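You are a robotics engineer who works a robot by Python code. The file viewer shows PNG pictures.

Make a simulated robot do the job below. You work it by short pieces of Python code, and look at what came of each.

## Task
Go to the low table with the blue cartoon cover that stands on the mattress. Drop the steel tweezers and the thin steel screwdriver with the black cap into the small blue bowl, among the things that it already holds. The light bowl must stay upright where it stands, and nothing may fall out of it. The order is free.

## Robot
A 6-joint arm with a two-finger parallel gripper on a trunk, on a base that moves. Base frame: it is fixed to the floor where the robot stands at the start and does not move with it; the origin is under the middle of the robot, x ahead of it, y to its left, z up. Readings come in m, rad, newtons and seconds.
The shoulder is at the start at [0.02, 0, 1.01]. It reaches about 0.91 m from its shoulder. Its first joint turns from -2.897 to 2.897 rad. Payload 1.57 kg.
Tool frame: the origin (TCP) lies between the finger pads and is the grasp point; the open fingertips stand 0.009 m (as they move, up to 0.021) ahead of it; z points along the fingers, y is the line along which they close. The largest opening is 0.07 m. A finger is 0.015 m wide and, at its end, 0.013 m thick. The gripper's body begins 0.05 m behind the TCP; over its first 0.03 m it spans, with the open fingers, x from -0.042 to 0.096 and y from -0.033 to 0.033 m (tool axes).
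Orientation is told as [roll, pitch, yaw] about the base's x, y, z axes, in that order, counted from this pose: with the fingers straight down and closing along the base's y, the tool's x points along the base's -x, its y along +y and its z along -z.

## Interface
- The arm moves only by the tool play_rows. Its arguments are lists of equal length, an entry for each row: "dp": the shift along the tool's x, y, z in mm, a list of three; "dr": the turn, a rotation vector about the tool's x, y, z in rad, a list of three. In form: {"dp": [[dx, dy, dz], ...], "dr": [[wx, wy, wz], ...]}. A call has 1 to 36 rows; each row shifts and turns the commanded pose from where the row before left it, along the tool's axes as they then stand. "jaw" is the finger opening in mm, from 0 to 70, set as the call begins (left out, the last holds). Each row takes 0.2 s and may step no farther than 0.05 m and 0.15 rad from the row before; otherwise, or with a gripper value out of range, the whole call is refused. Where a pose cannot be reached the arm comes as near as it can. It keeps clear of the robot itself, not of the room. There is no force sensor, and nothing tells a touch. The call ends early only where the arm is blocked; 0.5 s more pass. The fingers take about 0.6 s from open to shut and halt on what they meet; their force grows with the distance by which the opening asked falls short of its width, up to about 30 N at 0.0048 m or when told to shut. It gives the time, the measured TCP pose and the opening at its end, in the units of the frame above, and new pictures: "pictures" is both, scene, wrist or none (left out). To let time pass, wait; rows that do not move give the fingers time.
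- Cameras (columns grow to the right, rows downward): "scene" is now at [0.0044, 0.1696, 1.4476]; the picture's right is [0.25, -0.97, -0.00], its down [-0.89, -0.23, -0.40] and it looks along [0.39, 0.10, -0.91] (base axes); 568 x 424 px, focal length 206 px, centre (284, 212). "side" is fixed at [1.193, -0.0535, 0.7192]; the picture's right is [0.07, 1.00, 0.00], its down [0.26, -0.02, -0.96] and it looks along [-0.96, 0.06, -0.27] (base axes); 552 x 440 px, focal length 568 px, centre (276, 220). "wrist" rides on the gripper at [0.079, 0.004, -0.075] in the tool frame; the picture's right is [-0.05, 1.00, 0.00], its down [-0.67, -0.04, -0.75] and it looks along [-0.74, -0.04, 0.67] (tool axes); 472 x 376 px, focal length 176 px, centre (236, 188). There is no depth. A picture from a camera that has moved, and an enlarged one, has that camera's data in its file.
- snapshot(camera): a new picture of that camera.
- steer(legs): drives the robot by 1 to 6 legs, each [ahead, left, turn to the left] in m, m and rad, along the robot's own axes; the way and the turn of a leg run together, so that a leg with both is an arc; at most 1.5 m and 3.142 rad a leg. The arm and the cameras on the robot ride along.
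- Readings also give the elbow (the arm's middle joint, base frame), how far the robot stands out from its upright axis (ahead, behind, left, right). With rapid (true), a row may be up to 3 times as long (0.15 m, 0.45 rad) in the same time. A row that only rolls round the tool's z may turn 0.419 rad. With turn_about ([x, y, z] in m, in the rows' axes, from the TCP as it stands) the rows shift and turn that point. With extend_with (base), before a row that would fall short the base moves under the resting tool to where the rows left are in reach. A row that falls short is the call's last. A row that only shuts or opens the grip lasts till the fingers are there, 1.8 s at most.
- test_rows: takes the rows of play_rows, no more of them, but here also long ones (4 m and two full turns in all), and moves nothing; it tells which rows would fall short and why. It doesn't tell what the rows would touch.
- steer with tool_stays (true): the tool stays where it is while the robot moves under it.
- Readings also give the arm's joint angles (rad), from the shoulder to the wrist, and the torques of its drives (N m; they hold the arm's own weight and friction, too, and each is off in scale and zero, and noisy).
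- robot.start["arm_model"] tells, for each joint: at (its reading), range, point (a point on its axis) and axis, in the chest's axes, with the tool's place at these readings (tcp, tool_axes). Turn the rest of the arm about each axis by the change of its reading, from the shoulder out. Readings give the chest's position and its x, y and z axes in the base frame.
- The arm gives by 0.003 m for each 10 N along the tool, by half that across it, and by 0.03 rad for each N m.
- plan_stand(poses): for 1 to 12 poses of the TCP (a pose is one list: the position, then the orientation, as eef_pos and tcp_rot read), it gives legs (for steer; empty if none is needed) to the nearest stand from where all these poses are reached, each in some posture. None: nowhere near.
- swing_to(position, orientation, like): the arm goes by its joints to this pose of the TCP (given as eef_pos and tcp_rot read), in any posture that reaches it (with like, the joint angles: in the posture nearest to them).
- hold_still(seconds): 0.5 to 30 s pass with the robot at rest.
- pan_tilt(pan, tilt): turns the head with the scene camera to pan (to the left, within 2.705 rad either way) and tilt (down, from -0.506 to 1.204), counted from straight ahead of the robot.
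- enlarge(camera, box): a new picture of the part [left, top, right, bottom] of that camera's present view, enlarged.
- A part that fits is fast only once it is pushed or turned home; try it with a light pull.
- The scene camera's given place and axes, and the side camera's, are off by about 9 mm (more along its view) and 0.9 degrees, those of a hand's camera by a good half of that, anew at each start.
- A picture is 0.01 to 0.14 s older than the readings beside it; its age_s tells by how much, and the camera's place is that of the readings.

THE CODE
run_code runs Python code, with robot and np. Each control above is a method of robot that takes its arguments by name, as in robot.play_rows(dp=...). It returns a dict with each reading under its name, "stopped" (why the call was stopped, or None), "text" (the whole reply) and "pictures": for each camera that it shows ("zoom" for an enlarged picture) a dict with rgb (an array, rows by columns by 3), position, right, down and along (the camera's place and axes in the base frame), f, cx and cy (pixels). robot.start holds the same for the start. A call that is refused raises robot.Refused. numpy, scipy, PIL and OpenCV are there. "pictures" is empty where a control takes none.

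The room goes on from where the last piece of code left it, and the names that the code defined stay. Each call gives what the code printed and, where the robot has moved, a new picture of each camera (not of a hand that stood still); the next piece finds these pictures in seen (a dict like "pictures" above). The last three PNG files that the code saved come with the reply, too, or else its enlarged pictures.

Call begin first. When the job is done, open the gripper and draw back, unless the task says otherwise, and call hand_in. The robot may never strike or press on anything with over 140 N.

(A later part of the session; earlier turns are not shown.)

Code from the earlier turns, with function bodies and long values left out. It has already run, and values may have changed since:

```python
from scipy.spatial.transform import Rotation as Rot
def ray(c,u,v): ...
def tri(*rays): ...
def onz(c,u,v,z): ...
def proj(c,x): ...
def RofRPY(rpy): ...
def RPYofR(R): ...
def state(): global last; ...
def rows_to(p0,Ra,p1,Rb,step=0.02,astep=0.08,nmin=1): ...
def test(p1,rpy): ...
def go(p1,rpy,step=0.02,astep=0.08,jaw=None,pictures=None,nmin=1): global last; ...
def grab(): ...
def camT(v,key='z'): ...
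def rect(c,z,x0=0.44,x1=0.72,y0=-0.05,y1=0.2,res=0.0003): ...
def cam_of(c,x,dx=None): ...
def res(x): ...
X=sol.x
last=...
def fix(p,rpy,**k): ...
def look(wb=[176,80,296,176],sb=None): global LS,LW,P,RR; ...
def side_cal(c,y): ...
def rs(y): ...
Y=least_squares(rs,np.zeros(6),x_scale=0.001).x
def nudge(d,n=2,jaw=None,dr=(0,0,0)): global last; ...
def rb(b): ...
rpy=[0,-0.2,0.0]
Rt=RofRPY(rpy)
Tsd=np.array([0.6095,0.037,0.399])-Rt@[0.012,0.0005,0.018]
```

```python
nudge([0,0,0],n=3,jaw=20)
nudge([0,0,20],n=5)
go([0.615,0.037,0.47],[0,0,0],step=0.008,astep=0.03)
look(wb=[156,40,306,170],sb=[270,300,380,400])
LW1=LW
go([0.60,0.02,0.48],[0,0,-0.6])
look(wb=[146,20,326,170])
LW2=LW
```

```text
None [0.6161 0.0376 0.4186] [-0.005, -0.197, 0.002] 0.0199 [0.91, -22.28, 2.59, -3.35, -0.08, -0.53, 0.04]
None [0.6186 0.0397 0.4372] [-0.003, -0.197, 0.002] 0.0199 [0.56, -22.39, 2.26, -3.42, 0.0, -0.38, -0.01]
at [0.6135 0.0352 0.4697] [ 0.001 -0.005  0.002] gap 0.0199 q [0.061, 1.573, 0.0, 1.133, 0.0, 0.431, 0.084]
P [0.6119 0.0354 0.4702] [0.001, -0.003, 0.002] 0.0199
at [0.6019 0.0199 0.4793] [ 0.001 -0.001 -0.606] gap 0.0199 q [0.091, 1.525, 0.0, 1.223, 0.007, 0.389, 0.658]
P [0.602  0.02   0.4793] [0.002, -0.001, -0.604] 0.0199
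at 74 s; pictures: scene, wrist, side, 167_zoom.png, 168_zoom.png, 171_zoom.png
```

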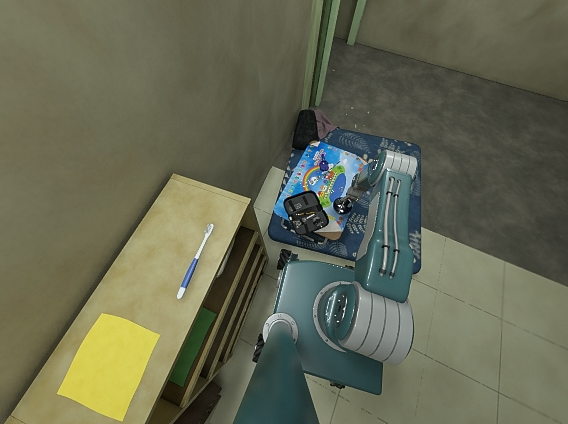

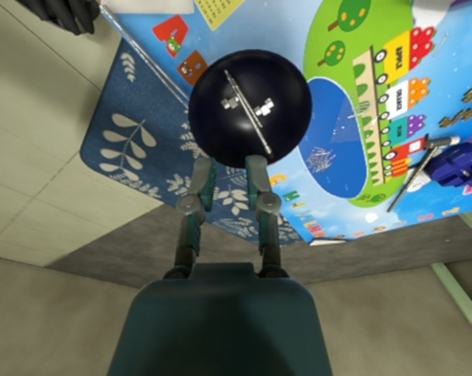

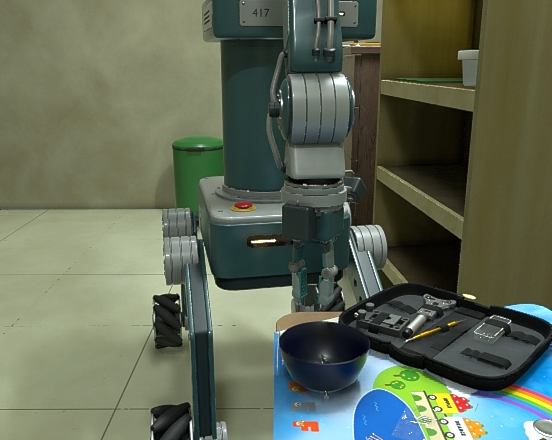

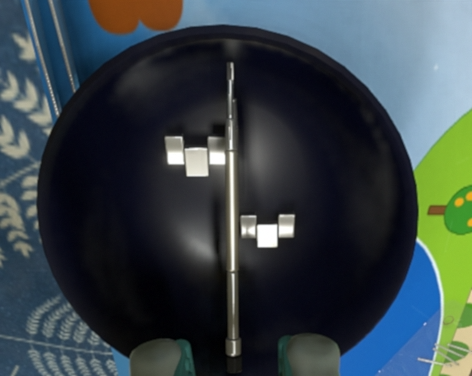

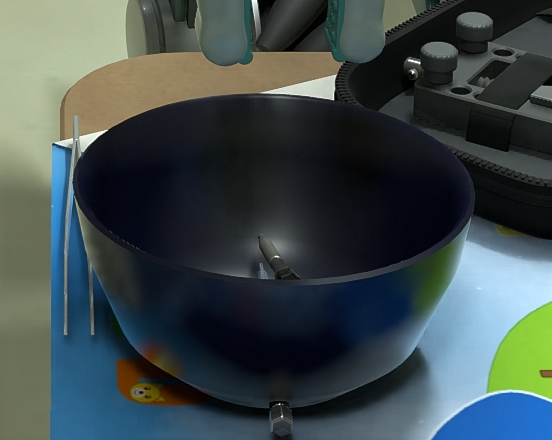

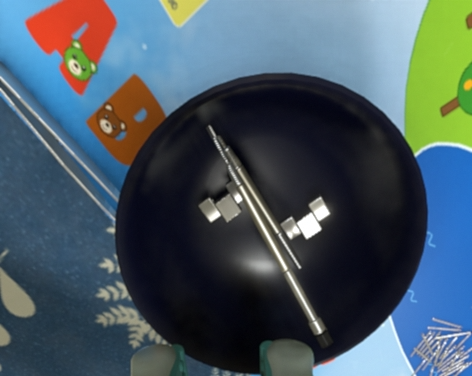

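```python
S=side_cal(LS,Y)
print('tip',tri(ray(LW1,230,62),ray(LW2,209,126),ray(S,260,236)))
print('cap',tri(ray(LW1,234,366),ray(LW2,325,342),ray(S,287,278)))
go([0.54,-0.012,0.47],[0,0,0])
go([0.535,-0.012,0.43],[0,0,0],step=0.01)
look(wb=[156,30,296,170],sb=[255,315,315,390]);LW3=LW
```

```text
tip (array([0.5715, 0.0347, 0.3777]), [0.0006542025017268567, 0.001212386203229587, 0.0010558840873264028])
cap (array([0.6508, 0.0303, 0.4101]), [0.0009914324812173175, 0.001059213614298374, 0.0016489357099569882])
at [ 0.5396 -0.0114  0.4706] [0.001 0.003 0.006] gap 0.0199 q [0.147, 1.477, 0.0, 1.461, 0.0, 0.204, -0.005]
at [ 0.5348 -0.0132  0.4295] [ 0.001 -0.002 -0.005] gap 0.0199 q [0.15, 1.587, 0.0, 1.361, 0.016, 0.187, -0.01]
P [ 0.5345 -0.0132  0.4296] [0.001, -0.002, -0.005] 0.0199
at 78 s; pictures: scene, wrist, side, 176_zoom.png, 177_zoom.png
```

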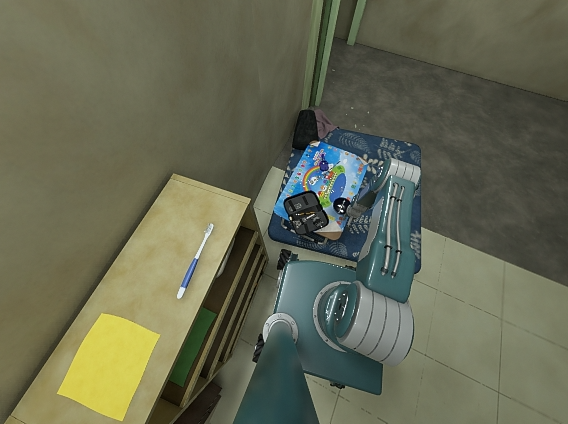

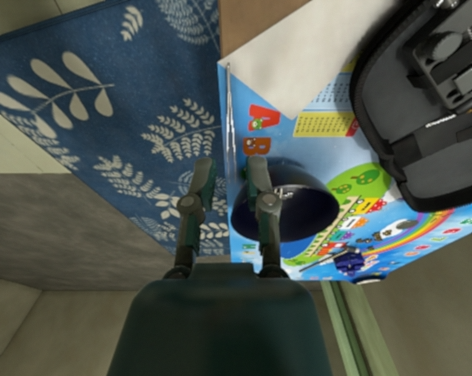

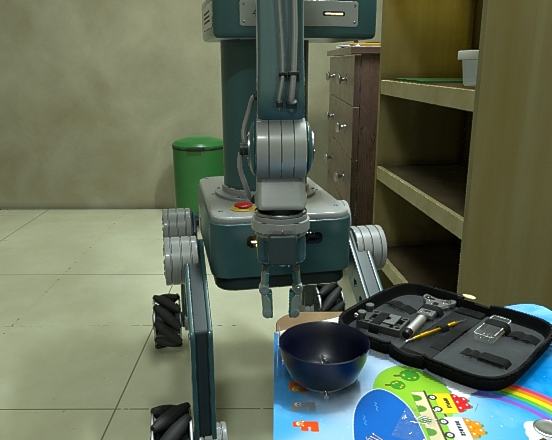

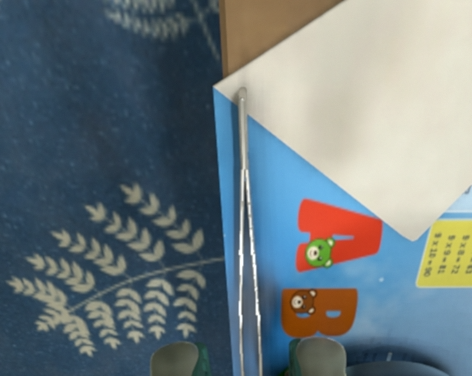

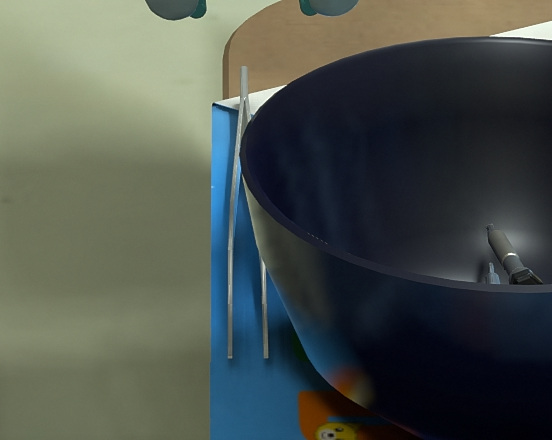

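```python
S=side_cal(LS,Y)
print('end top',tri(ray(LW3,242,93),ray(S,244,68)))
for z in (0.3624,0.367,0.371):
    print(z,[onz(LW3,*uv,z) for uv in [(242,90),(245,170),(241,260),(254,260),(242,370),(260,370)]])
print('tips',onz(S,230,358,0.366),onz(S,266,358,0.366))
print('edge',onz(LW3,214,88,0.3624),onz(LW3,232,370,0.3624))
Zt=cam_of(robot.enlarge(camera='wrist',box=[190,50,270,195])['pictures']['zoom'],X)
print(test([0.536,-0.012,0.386],[0,0.3,-0.03]))
Rrel=Rot.from_euler('z',3.0).as_matrix()@RofRPY([0,-0.24,0])
print(RPYofR(Rrel), robot.plan_stand(poses=[[0.60,0.027,0.418]+list(RPYofR(Rrel))])['text'])
```

```text
end top (array([ 0.4855, -0.011 ,  0.3727]), [0.000764670734305019, 0.0007646707343050303])
0.3624 [array([ 0.4873, -0.0107,  0.3624]), array([ 0.5057, -0.0116,  0.3624]), array([ 0.5323, -0.0151,  0.3624]), array([ 0.5325, -0.011 ,  0.3624]), array([ 0.5785, -0.0189,  0.3624]), array([ 0.5788, -0.0119,  0.3624])]
0.367 [array([ 0.4863, -0.0105,  0.367 ]), array([ 0.504 , -0.0113,  0.367 ]), array([ 0.5297, -0.0147,  0.367 ]), array([ 0.5299, -0.0107,  0.367 ]), array([ 0.5744, -0.0184,  0.367 ]), array([ 0.5747, -0.0116,  0.367 ])]
0.371 [array([ 0.4854, -0.0103,  0.371 ]), array([ 0.5026, -0.011 ,  0.371 ]), array([ 0.5275, -0.0143,  0.371 ]), array([ 0.5277, -0.0105,  0.371 ]), array([ 0.5708, -0.0179,  0.371 ]), array([ 0.5712, -0.0113,  0.371 ])]
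tips [ 0.5998 -0.0217  0.366 ] [ 0.6001 -0.0145  0.366 ]
edge [ 0.4865 -0.0175  0.3624] [ 0.5782 -0.0228  0.3624]
every row is in reach
[ 0.   -0.24  3.  ] legs: [[0.075, 0.0, 0.0], [0.0, 0.0, -1.571]]
at 78 s; pictures: scene, wrist, side, 179_zoom.png
```

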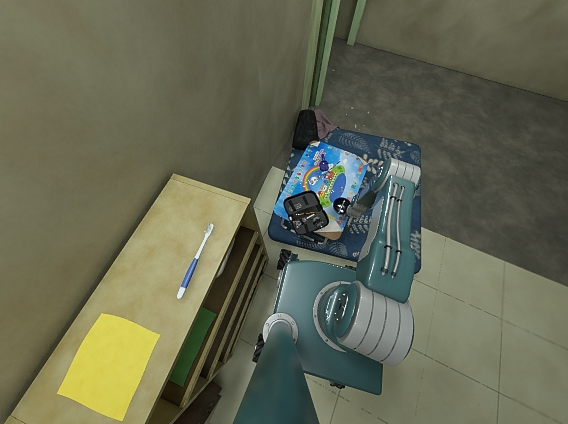

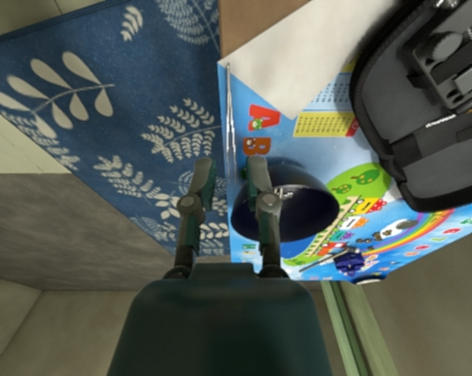

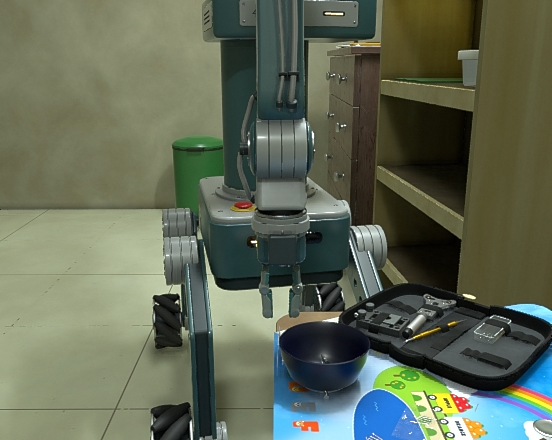

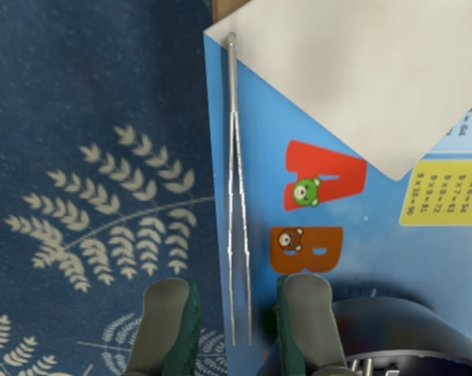

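```python
def testpath(wps):
    p0,Ra=np.array(last['eef_pos']),RofRPY(last['tcp_rot'])
    DP=[];DR=[]
    for p,rpy in wps:
        Rb=RofRPY(rpy);dp,dr=rows_to(p0,Ra,np.array(p,float),Rb,step=0.04,astep=0.25)
        DP+=dp;DR+=dr;p0,Ra=np.array(p,float),Rb
    print(len(DP),robot.test_rows(dp=DP,dr=DR)['text'])
for yaw in (3.0,2.9,2.7):
  for t in (0.24,0.18):
    testpath([([0.55,-0.02,0.49],[0,0,0]),([0.55,-0.02,0.49],[0,0,1.5]),([0.55,-0.02,0.49],[0,0,yaw]),([0.6,0.027,0.47],[0,-t,yaw]),([0.6,0.027,0.415],[0,-t,yaw])])
```

```text
19 every row is in reach
19 every row is in reach
18 every row is in reach
18 every row is in reach
17 every row is in reach
17 every row is in reach
at 78 s; pictures: scene, wrist, side
```

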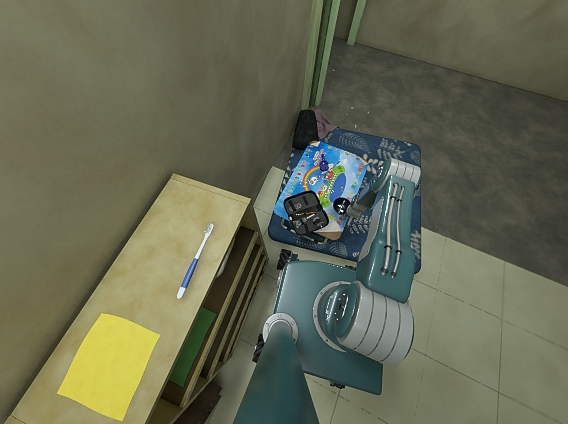

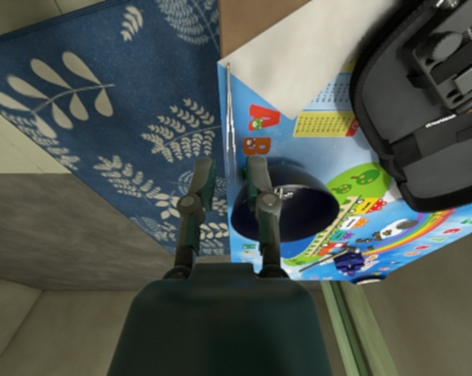

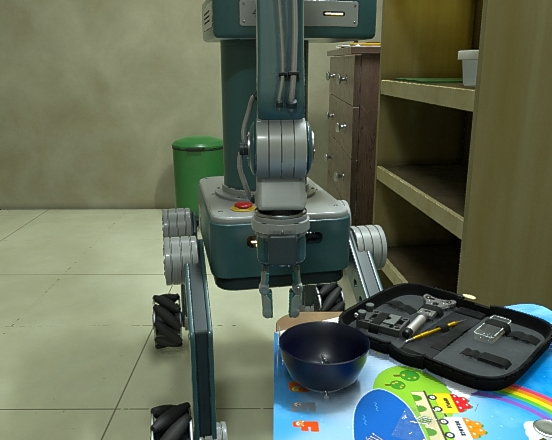

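```python
g=[0,0.3,-0.05];Rg=RofRPY(g)
Tg=np.array([0.530,-0.0126,0.3655])-Rg@[0,0,0.0205];print(Tg)
go(Tg+[0,0,0.045],g,step=0.008,astep=0.04,jaw=17)
fix(Tg+[0,0,0.016],g,step=0.006)
look(wb=[166,90,306,230],sb=[240,270,360,390])
print(P+RR@[0,0,0.0205])
```

```text
[ 0.5361 -0.0129  0.3851]
at [ 0.5361 -0.0115  0.4307] [ 0.    0.3  -0.05] gap 0.0167 q [0.155, 1.684, 0.0, 1.07, 0.021, 0.688, 0.024]
at [ 0.5355 -0.0145  0.4018] [ 0.    0.3  -0.05] gap 0.0167 q [0.157, 1.784, 0.0, 0.937, 0.021, 0.719, 0.026]
P [ 0.5356 -0.0145  0.402 ] [0.0, 0.3, -0.05] 0.0167
[ 0.5295 -0.0142  0.3824]
at 82 s; pictures: scene, wrist, side, 194_zoom.png, 195_zoom.png
```

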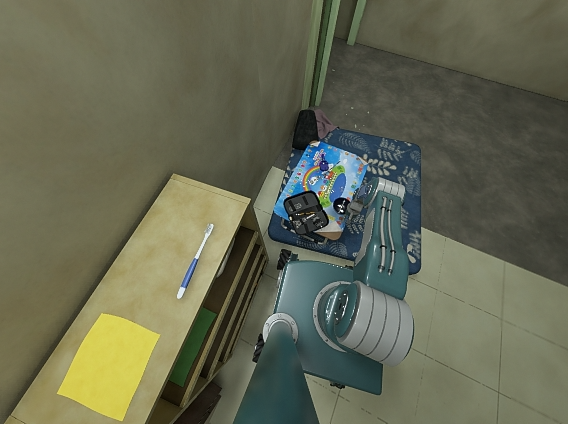

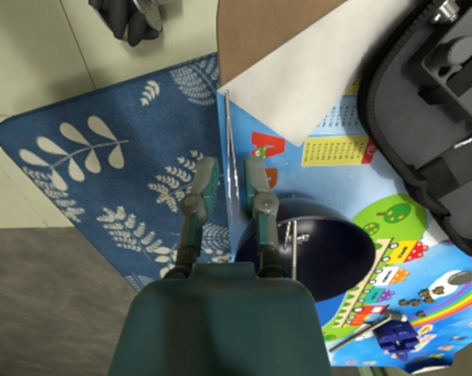

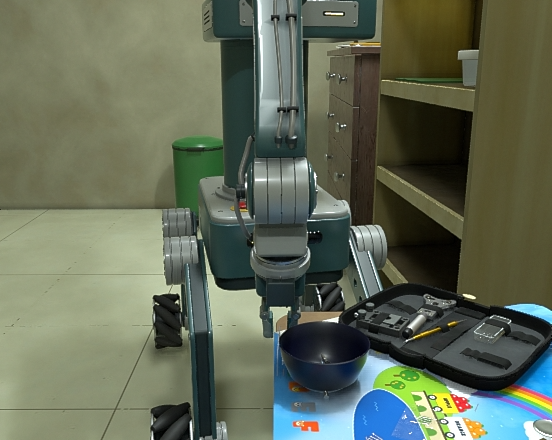

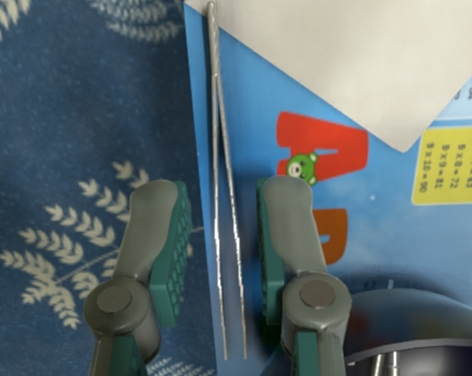

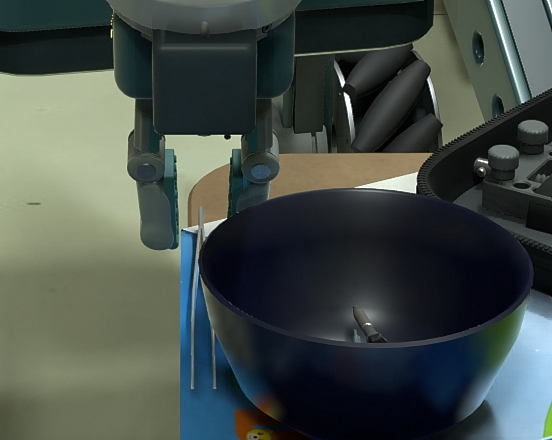

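```python
for uv in [(212,8),(216,76),(224,160),(226,200),(229,260),(236,358)]:
    w=onz(LW,*uv,0.369);print(w,RR.T@(w-P))
p,d=ray(LW,222,185);pt=RR.T@(p-P);dt=RR.T@d;print('finger mid',pt+dt*(0.0075-pt[0])/dt[0])
nudge([0,1.2,-9],n=3)
look(wb=[176,100,286,230],sb=[245,290,335,380])
for uv in [(222,180)]: print(onz(LW,*uv,0.369))
```

```text
[ 0.4882 -0.0119  0.369 ] [0.0356 0.0003 0.0455]
[ 0.5031 -0.0127  0.369 ] [0.0213 0.0002 0.0411]
[ 0.5247 -0.0131  0.369 ] [0.0007 0.0008 0.0348]
[ 0.5364 -0.0139  0.369 ] [-0.0105  0.0007  0.0313]
[ 0.5562 -0.0151  0.369 ] [-0.0294  0.0004  0.0254]
[ 0.5959 -0.0168  0.369 ] [-0.0674  0.0007  0.0137]
finger mid [0.0075 0.0012 0.0155]
None [ 0.538  -0.0124  0.3916] [0.0, 0.3, -0.05] 0.0167 [1.04, -22.03, 2.55, -3.02, -0.06, 0.08, 0.02]
P [ 0.5381 -0.0124  0.3917] [0.0, 0.3, -0.05] 0.0167
[ 0.5321 -0.0163  0.369 ]
at 83 s; pictures: scene, wrist, side, 199_zoom.png, 200_zoom.png
```

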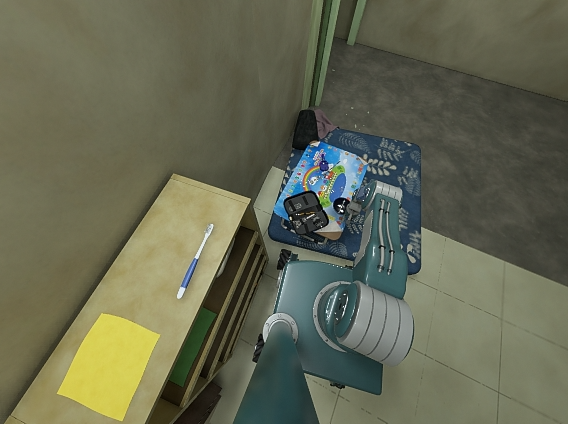

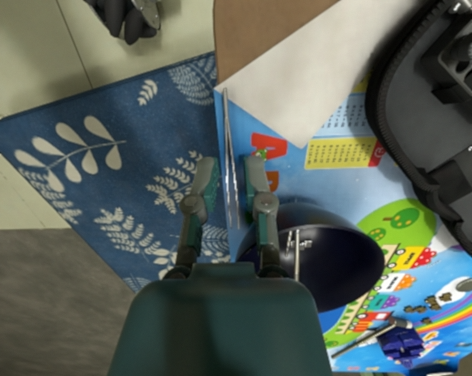

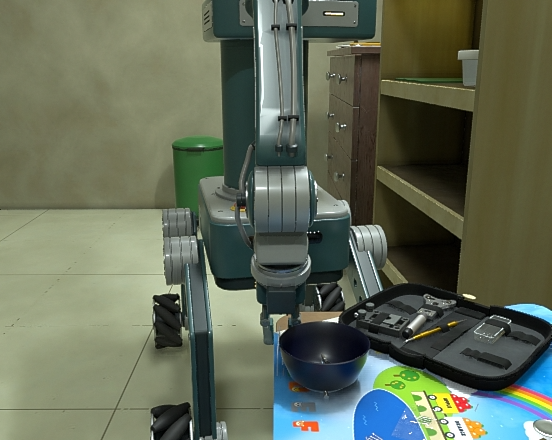

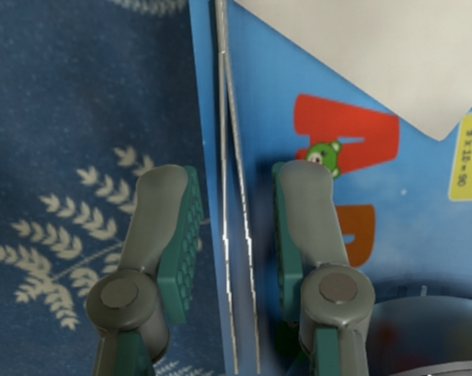

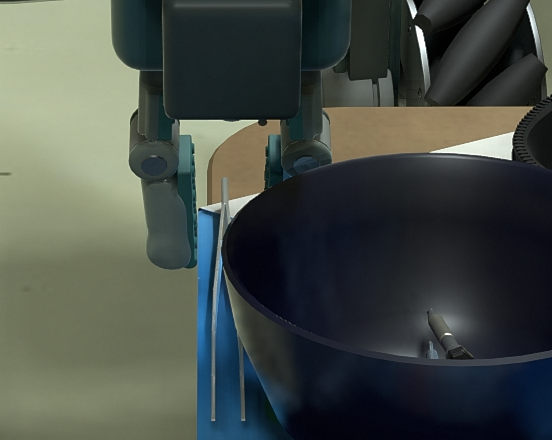

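```python
nudge([-1,0,-5.5],n=3)
look(wb=[176,100,286,230],sb=[250,300,320,380])
print(P+RR@[-0.0075,0,0.0205])
```

```text
None [ 0.5369 -0.0136  0.3856] [0.0, 0.3, -0.05] 0.0167 [0.41, -21.22, 2.3, -3.65, -0.07, 0.23, 0.1]
P [ 0.5366 -0.0134  0.3855] [0.0, 0.3, -0.05] 0.0167
[ 0.5377 -0.0135  0.3637]
at 85 s; pictures: scene, wrist, side, 204_zoom.png, 205_zoom.png
```

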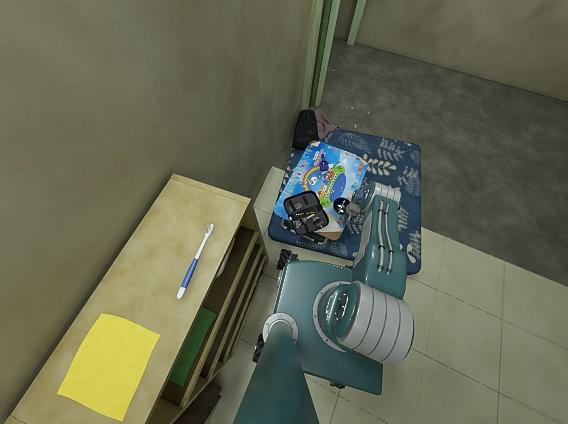

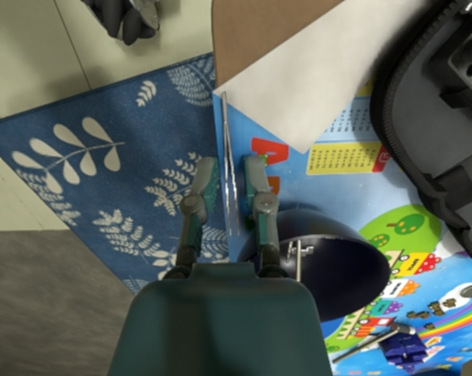

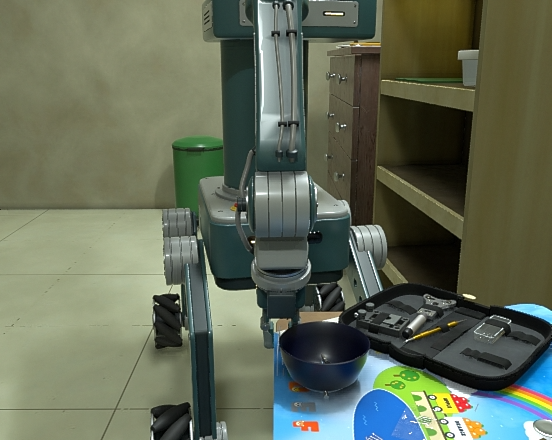

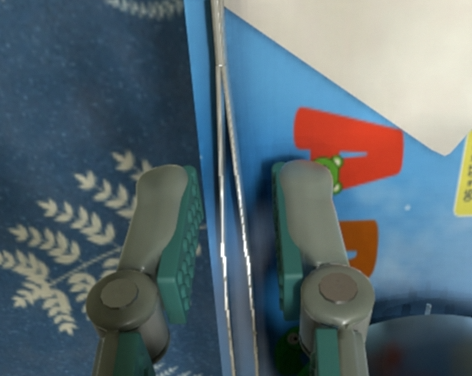

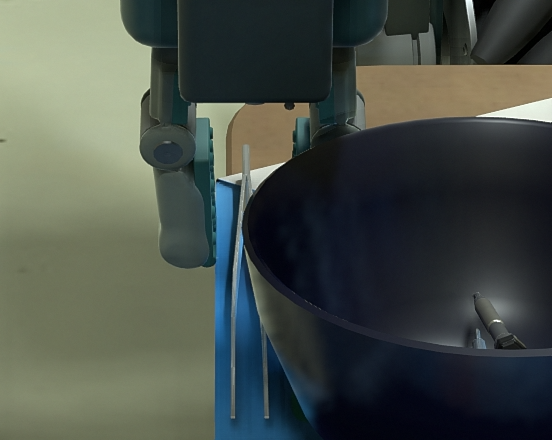

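```python
nudge([0,0,0],n=3,jaw=9)
nudge([0,0,0],n=5,jaw=0)
look(wb=[176,80,286,230],sb=[250,300,320,380])
```

```text
None [ 0.5369 -0.0125  0.3863] [0.0, 0.302, -0.051] 0.0098 [0.84, -21.47, 2.63, -3.23, -0.11, 0.14, 0.06]
None [ 0.535  -0.0121  0.3867] [-0.002, 0.302, -0.051] 0.0036 [0.96, -21.68, 2.57, -3.37, -0.1, 0.13, 0.03]
P [ 0.5351 -0.0121  0.3867] [-0.002, 0.302, -0.051] 0.0036
at 88 s; pictures: scene, wrist, side, 210_zoom.png, 211_zoom.png
```

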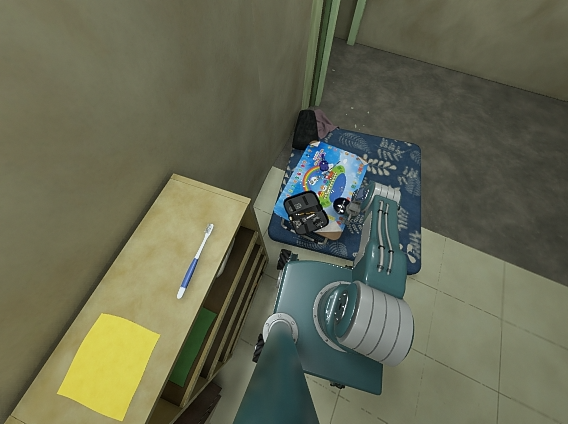

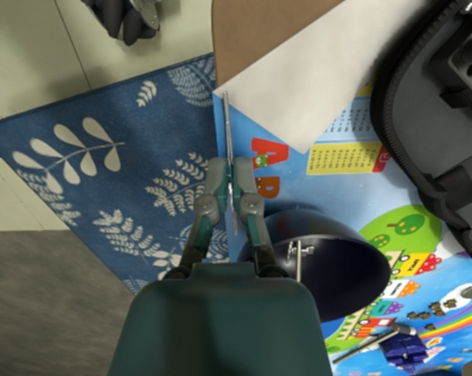

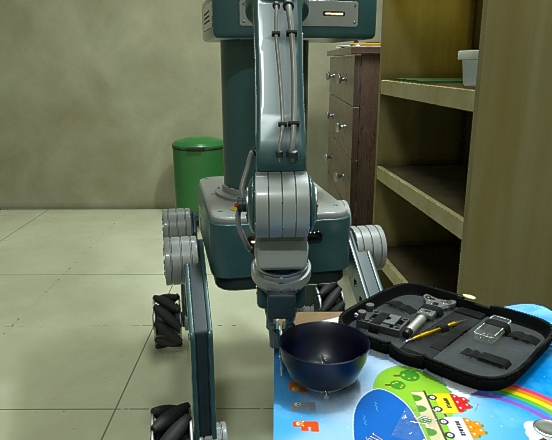

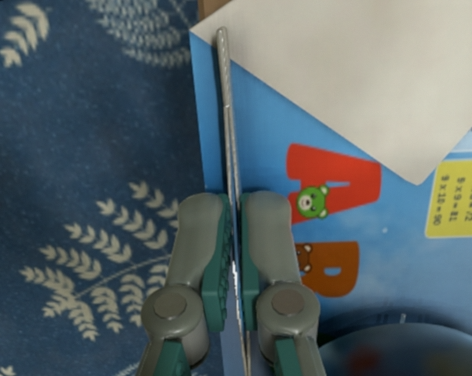

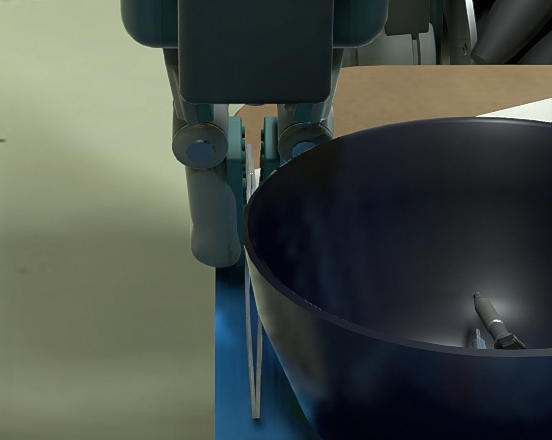

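```python
Pg,Rgr=P.copy(),RR.copy()
tw_end_t=RR.T@(onz(LW,222,30,0.3705)-P-[0,0,0.004]);print(tw_end_t)
nudge([0,0,6],n=3)
nudge([-22,-3,6],n=5)
look(wb=[176,70,286,240],sb=[250,290,320,380])
```

```text
[ 0.0393 -0.0006  0.0334]
None [ 0.5365 -0.0129  0.393 ] [-0.002, 0.302, -0.051] 0.0036 [0.67, -21.36, 2.56, -3.23, -0.05, 0.19, 0.0]
None [ 0.5143 -0.0161  0.3979] [0.0, 0.302, -0.051] 0.0036 [0.86, -21.08, 2.2, -2.83, -0.06, 0.2, 0.08]
P [ 0.5138 -0.0163  0.3984] [-0.002, 0.302, -0.051] 0.0036
at 91 s; pictures: scene, wrist, side, 216_zoom.png, 217_zoom.png
```

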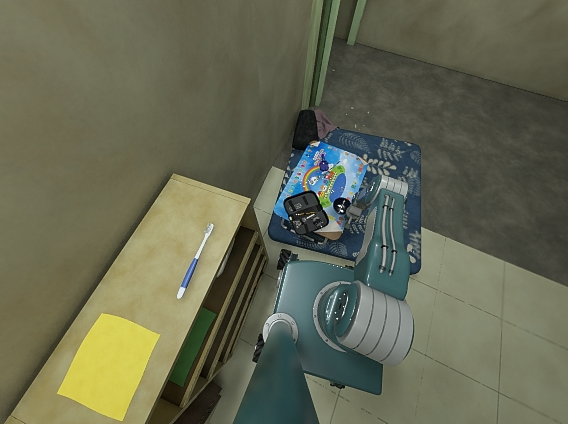

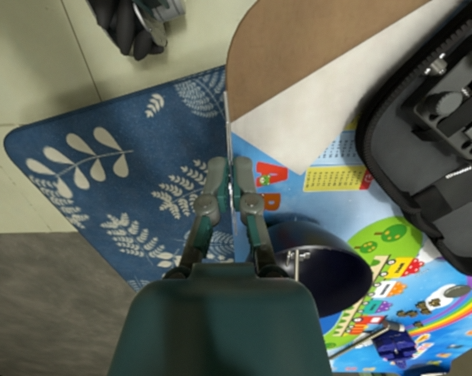

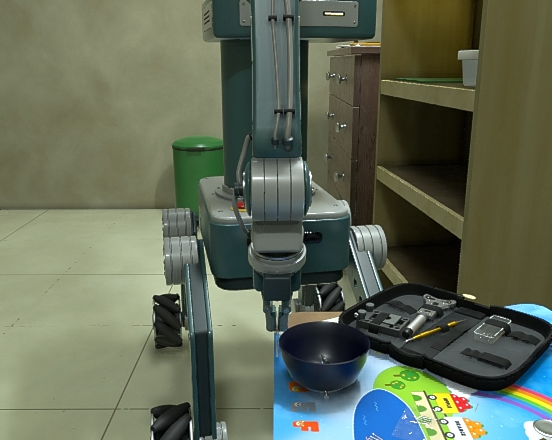

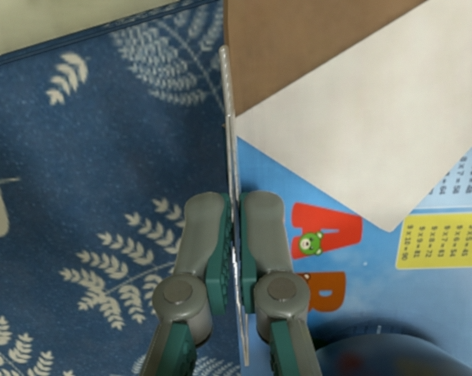

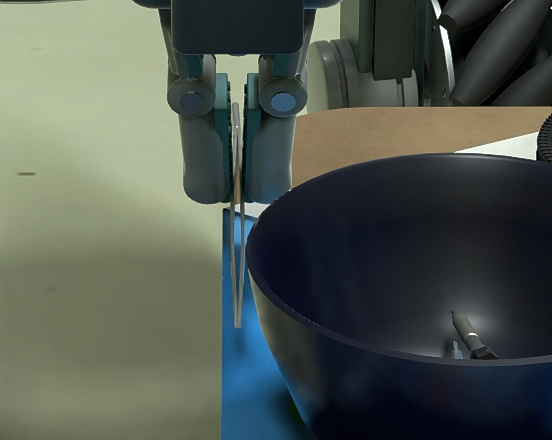

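```python
go([0.514,-0.016,0.475],g,step=0.012)
go([0.555,0.03,0.485],[0,0,0],step=0.012,astep=0.05)
go([0.565,0.03,0.485],[0,0,1.5],astep=0.1)
look(wb=[176,70,286,240],sb=[255,235,395,335])
```

```text
at [ 0.5149 -0.016   0.4746] [-0.002  0.302 -0.051] gap 0.0036 q [0.161, 1.52, 0.0, 1.323, 0.019, 0.599, 0.021]
at [0.5557 0.0328 0.4861] [ 0.    -0.007 -0.001] gap 0.0036 q [0.059, 1.449, 0.0, 1.443, 0.005, 0.241, 0.084]
at [0.5627 0.0271 0.4825] [0.003 0.003 1.504] gap 0.0036 q [0.068, 1.466, 0.0, 1.396, -0.005, 0.281, -1.417]
P [0.5623 0.0291 0.4835] [0.002, 0.003, 1.504] 0.0036
at 99 s; pictures: scene, wrist, side, 223_zoom.png, 224_zoom.png
```

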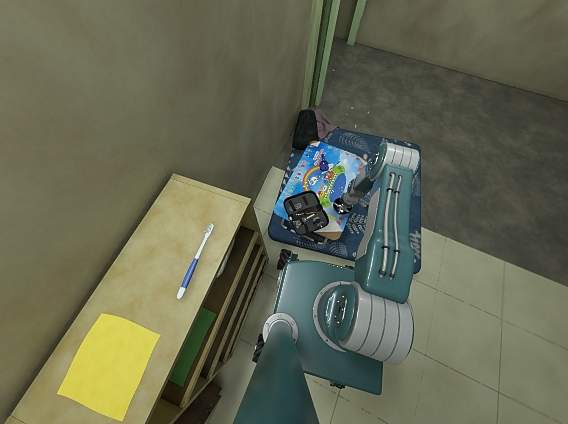

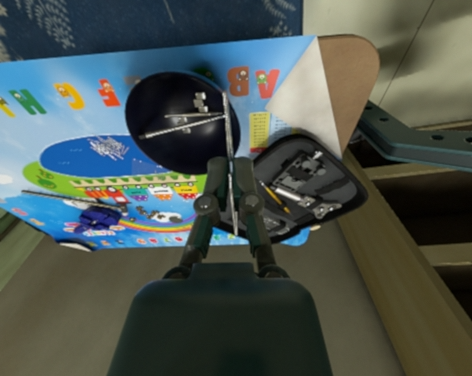

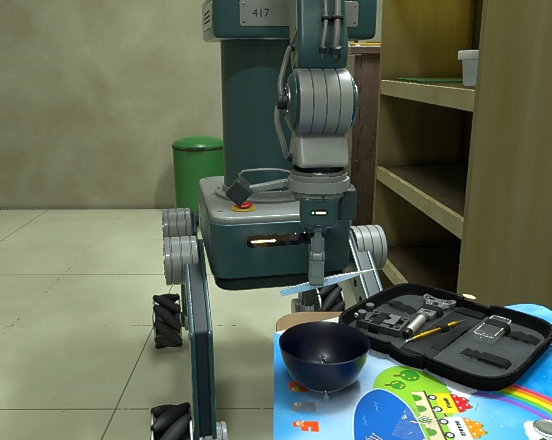

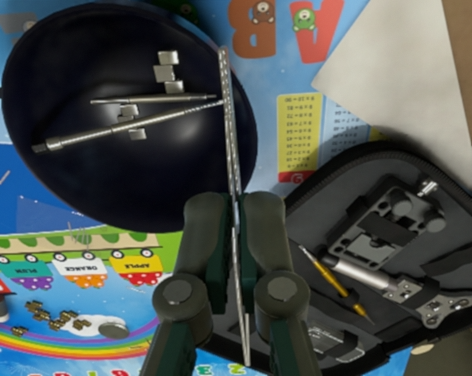

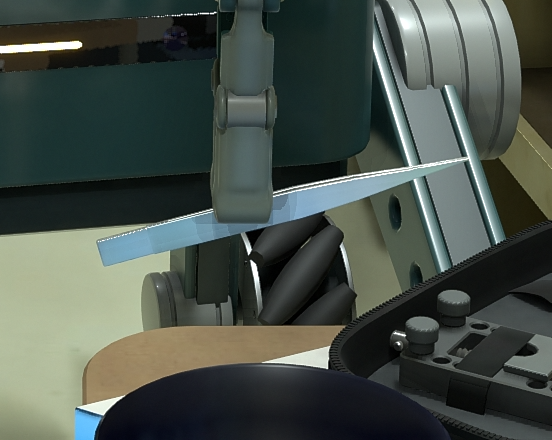

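```python
S=side_cal(LS,Y)
def intool(c,u,v,y=0):
    p,d=ray(c,u,v);pt=RR.T@(p-P);dt=RR.T@d;return pt+dt*(y-pt[1])/dt[1]
ft=intool(S,242,222,-0.008);print('fingertip',ft)
off=np.array([0,0,0.0198])-ft*[1,0,1]
E=intool(S,101,253)+off;Elo=intool(S,105,266)+off;TP=intool(S,467,159)+off
print(E,Elo,TP,np.linalg.norm(E-TP),np.degrees(np.arctan2(E[2]-TP[2],E[0]-TP[0])))
rel=[0,-0.27,3.0];Rr=RofRPY(rel)
Tt=np.array([0.6365,0.0205,0.379])-Rr@E;print(Tt,'tips',Tt+Rr@TP,'fingertip',Tt+Rr@[0,0,0.0205],'lo',Tt+Rr@Elo)
testpath([([0.58,0.03,0.485],[0,0,3.0]),(Tt+[0,0,0.06],rel),(Tt,rel)])
```

```text
fingertip [ 0.0029 -0.008   0.0174]
[0.0418 0.     0.0336] [0.0406 0.     0.0379] [-0.0671  0.      0.0021] 0.11337745644989165 16.146202110486396
[0.6055 0.0249 0.4226] tips [0.5409 0.0341 0.4384] fingertip [0.6001 0.0257 0.4028] lo [0.6342 0.0208 0.3753]
10 every row is in reach
at 99 s; pictures: scene, wrist, side
```

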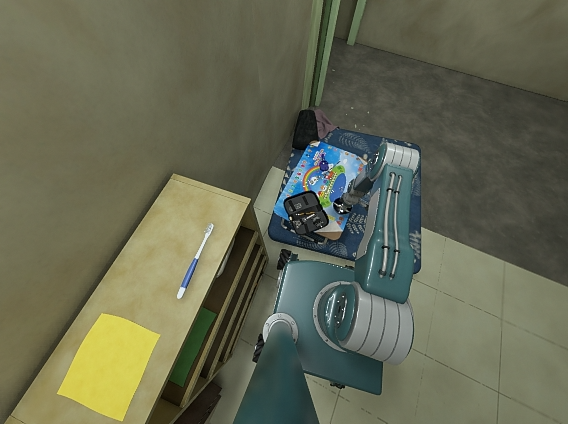

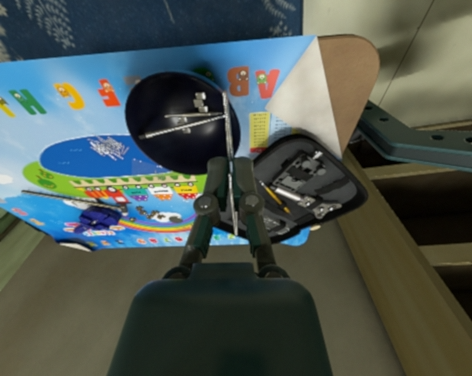

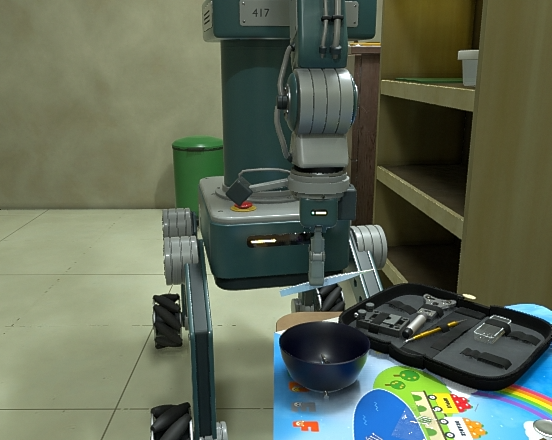

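```python
rel=[0,-0.22,3.0];Rr=RofRPY(rel)
Tt=np.array([0.6365,0.0205,0.378])-Rr@E;print(Tt,'tips',Tt+Rr@TP,'fingertip',Tt+Rr@[0,0,0.0205],'lo',Tt+Rr@Elo)
go([0.58,0.03,0.485],[0,0,3.0],astep=0.1)
go(Tt+[0,0,0.058],rel,step=0.01,astep=0.04)
fix(Tt+[0,0,0.02],rel,step=0.008)
look(wb=[146,40,316,240],sb=[265,290,385,400])
print('end',P+RR@E)
```

```text
[0.6034 0.0252 0.4199] tips [0.5381 0.0345 0.4325] fingertip [0.5989 0.0259 0.3999] lo [0.6344 0.0208 0.3741]
at [0.5809 0.0302 0.4852] [-0.003 -0.001  3.   ] gap 0.0036 q [0.068, 1.48, 0.0, 1.33, 0.005, 0.33, -2.925]
at [0.6031 0.0232 0.4788] [ 0.001 -0.223  2.996] gap 0.0036 q [0.098, 1.627, 0.0, 0.962, 0.061, 0.77, -2.997]
at [0.6046 0.0263 0.4395] [-0.004 -0.216  2.999] gap 0.0036 q [0.094, 1.761, 0.0, 0.789, 0.063, 0.803, -2.995]
P [0.6047 0.0262 0.4398] [-0.004, -0.215, 2.999] 0.0036
end [0.638  0.0215 0.398 ]
at 107 s; pictures: scene, wrist, side, 233_zoom.png, 234_zoom.png
```

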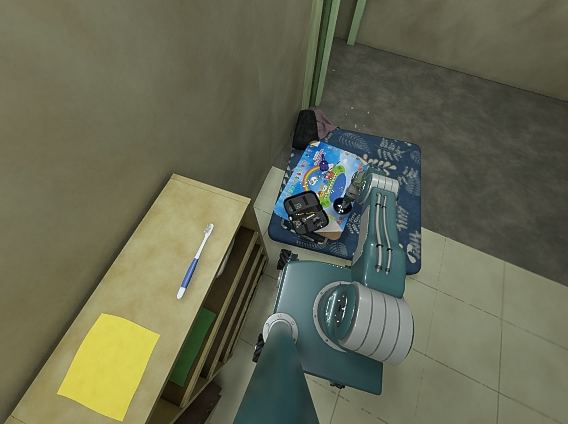

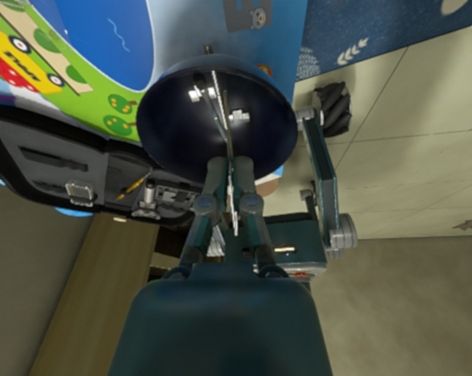

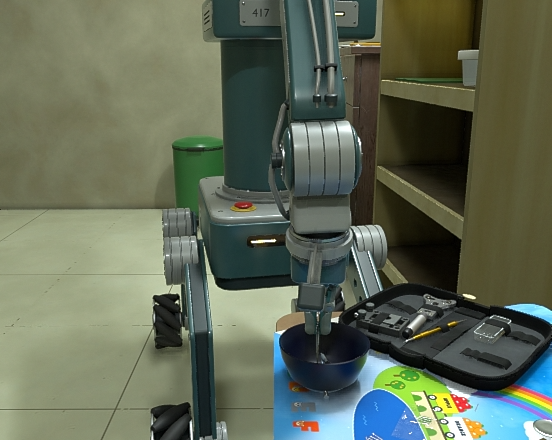

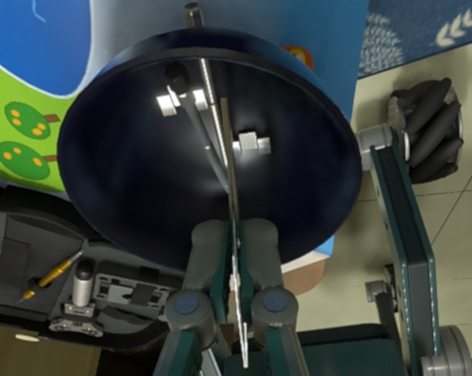

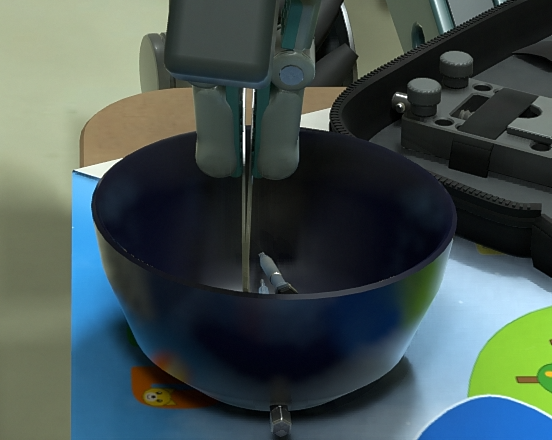

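```python
nudge([-1,-0.5,-11],n=4,dr=(0,0,-0.025))
look(wb=[146,40,316,240],sb=[265,290,385,400])
print('end',P+RR@E,last['joint angles'])
```

```text
None [0.6033 0.0248 0.4299] [-0.001, -0.216, 2.982] 0.0036 [0.99, -23.4, 2.51, -4.53, -0.07, -0.07, -0.03]
P [0.6034 0.0248 0.4301] [-0.001, -0.216, 2.984] 0.0036
end [0.6366 0.0196 0.3883] [0.096, 1.799, 0.0, 0.738, 0.065, 0.815, -2.979]
at 109 s; pictures: scene, wrist, side, 238_zoom.png, 239_zoom.png
```

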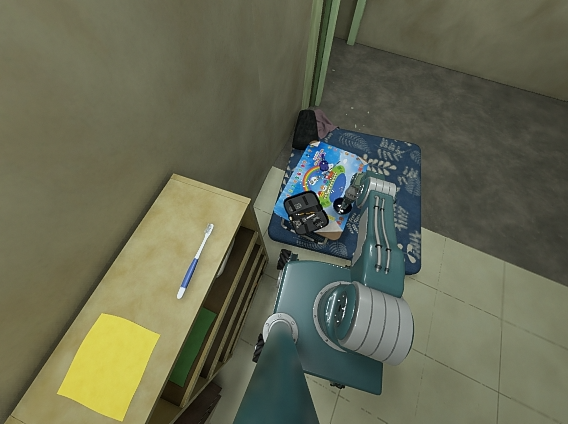

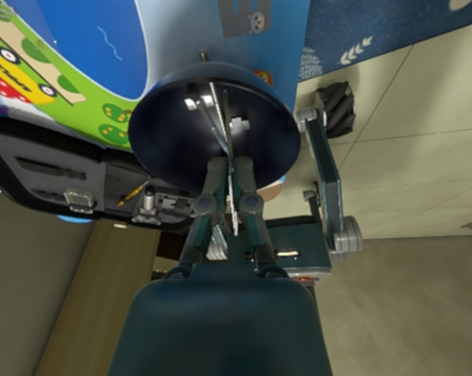

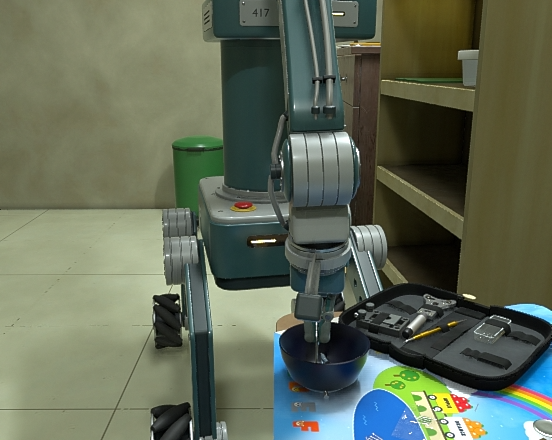

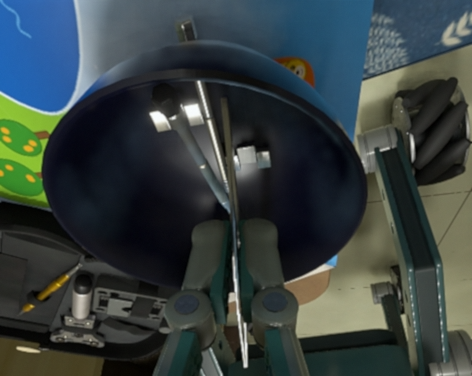

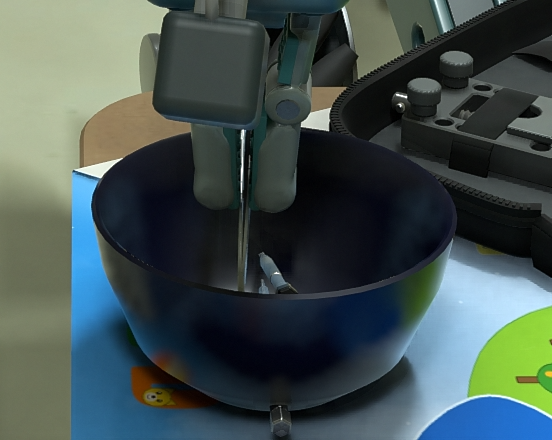

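```python
nudge([0,0.5,-9],n=4)
look(wb=[146,40,316,240],sb=[265,290,385,400])
print('end',P+RR@E,last['joint angles'])
```

```text
None [0.6036 0.0273 0.4193] [-0.001, -0.216, 2.984] 0.0036 [0.94, -22.52, 2.56, -5.0, -0.05, 0.07, 0.04]
P [0.6036 0.0273 0.4193] [-0.001, -0.216, 2.984] 0.0036
end [0.6368 0.0221 0.3775] [0.096, 1.84, 0.0, 0.679, 0.065, 0.834, -2.978]
at 110 s; pictures: scene, wrist, side, 243_zoom.png, 244_zoom.png
```

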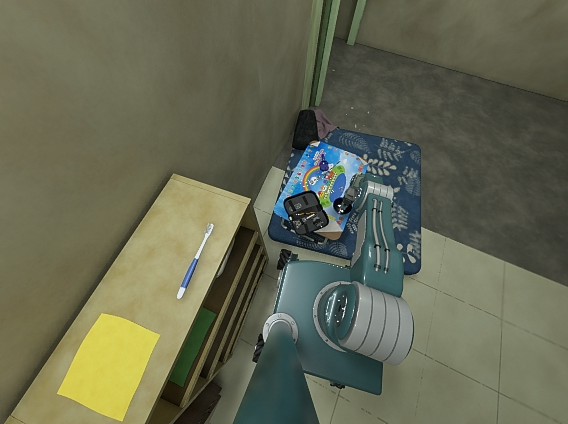

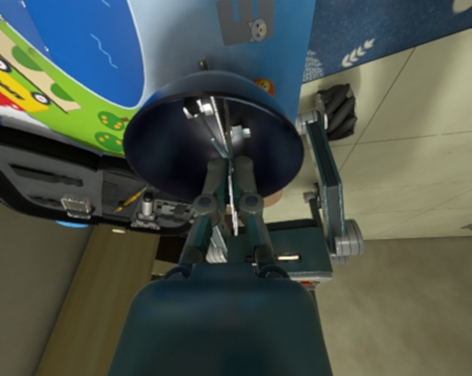

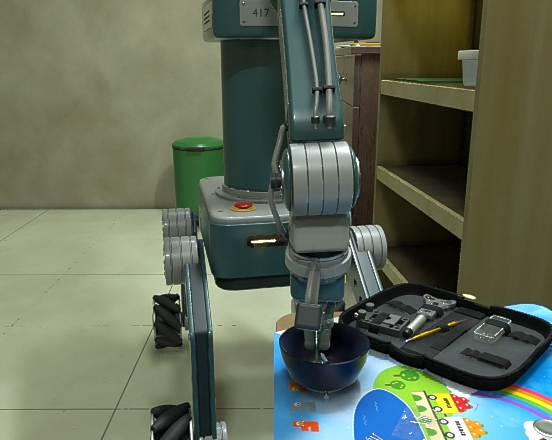

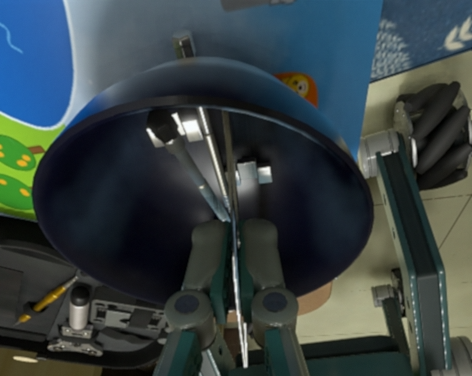

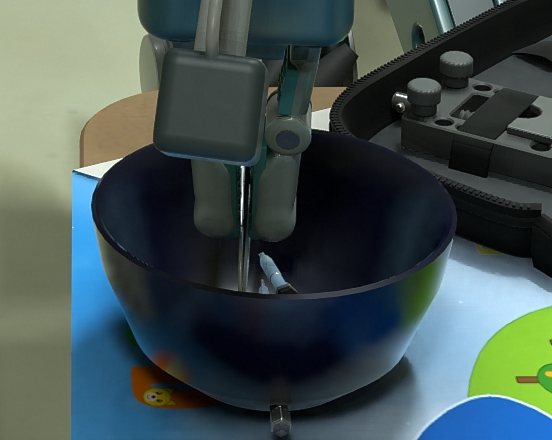

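```python
nudge([0,0,-1],n=2)
nudge([0,0,0],n=4,jaw=8)
nudge([0,0,0],n=4,jaw=15)
robot.hold_still(seconds=1.0)
look(wb=[146,40,316,240],sb=[265,290,385,400])
```

```text
None [0.603  0.0245 0.4183] [-0.001, -0.216, 2.984] 0.0036 [1.11, -23.48, 2.12, -4.51, -0.05, -0.1, 0.02]
None [0.6033 0.0246 0.4181] [0.001, -0.216, 2.982] 0.0085 [0.71, -22.87, 2.48, -4.66, -0.07, -0.02, 0.06]
None [0.6029 0.0245 0.4184] [0.001, -0.218, 2.982] 0.0143 [0.96, -22.53, 2.56, -4.73, -0.09, 0.01, 0.01]
P [0.6029 0.0245 0.4184] [0.001, -0.218, 2.982] 0.0143
at 115 s; pictures: scene, wrist, side, 251_zoom.png, 252_zoom.png
```

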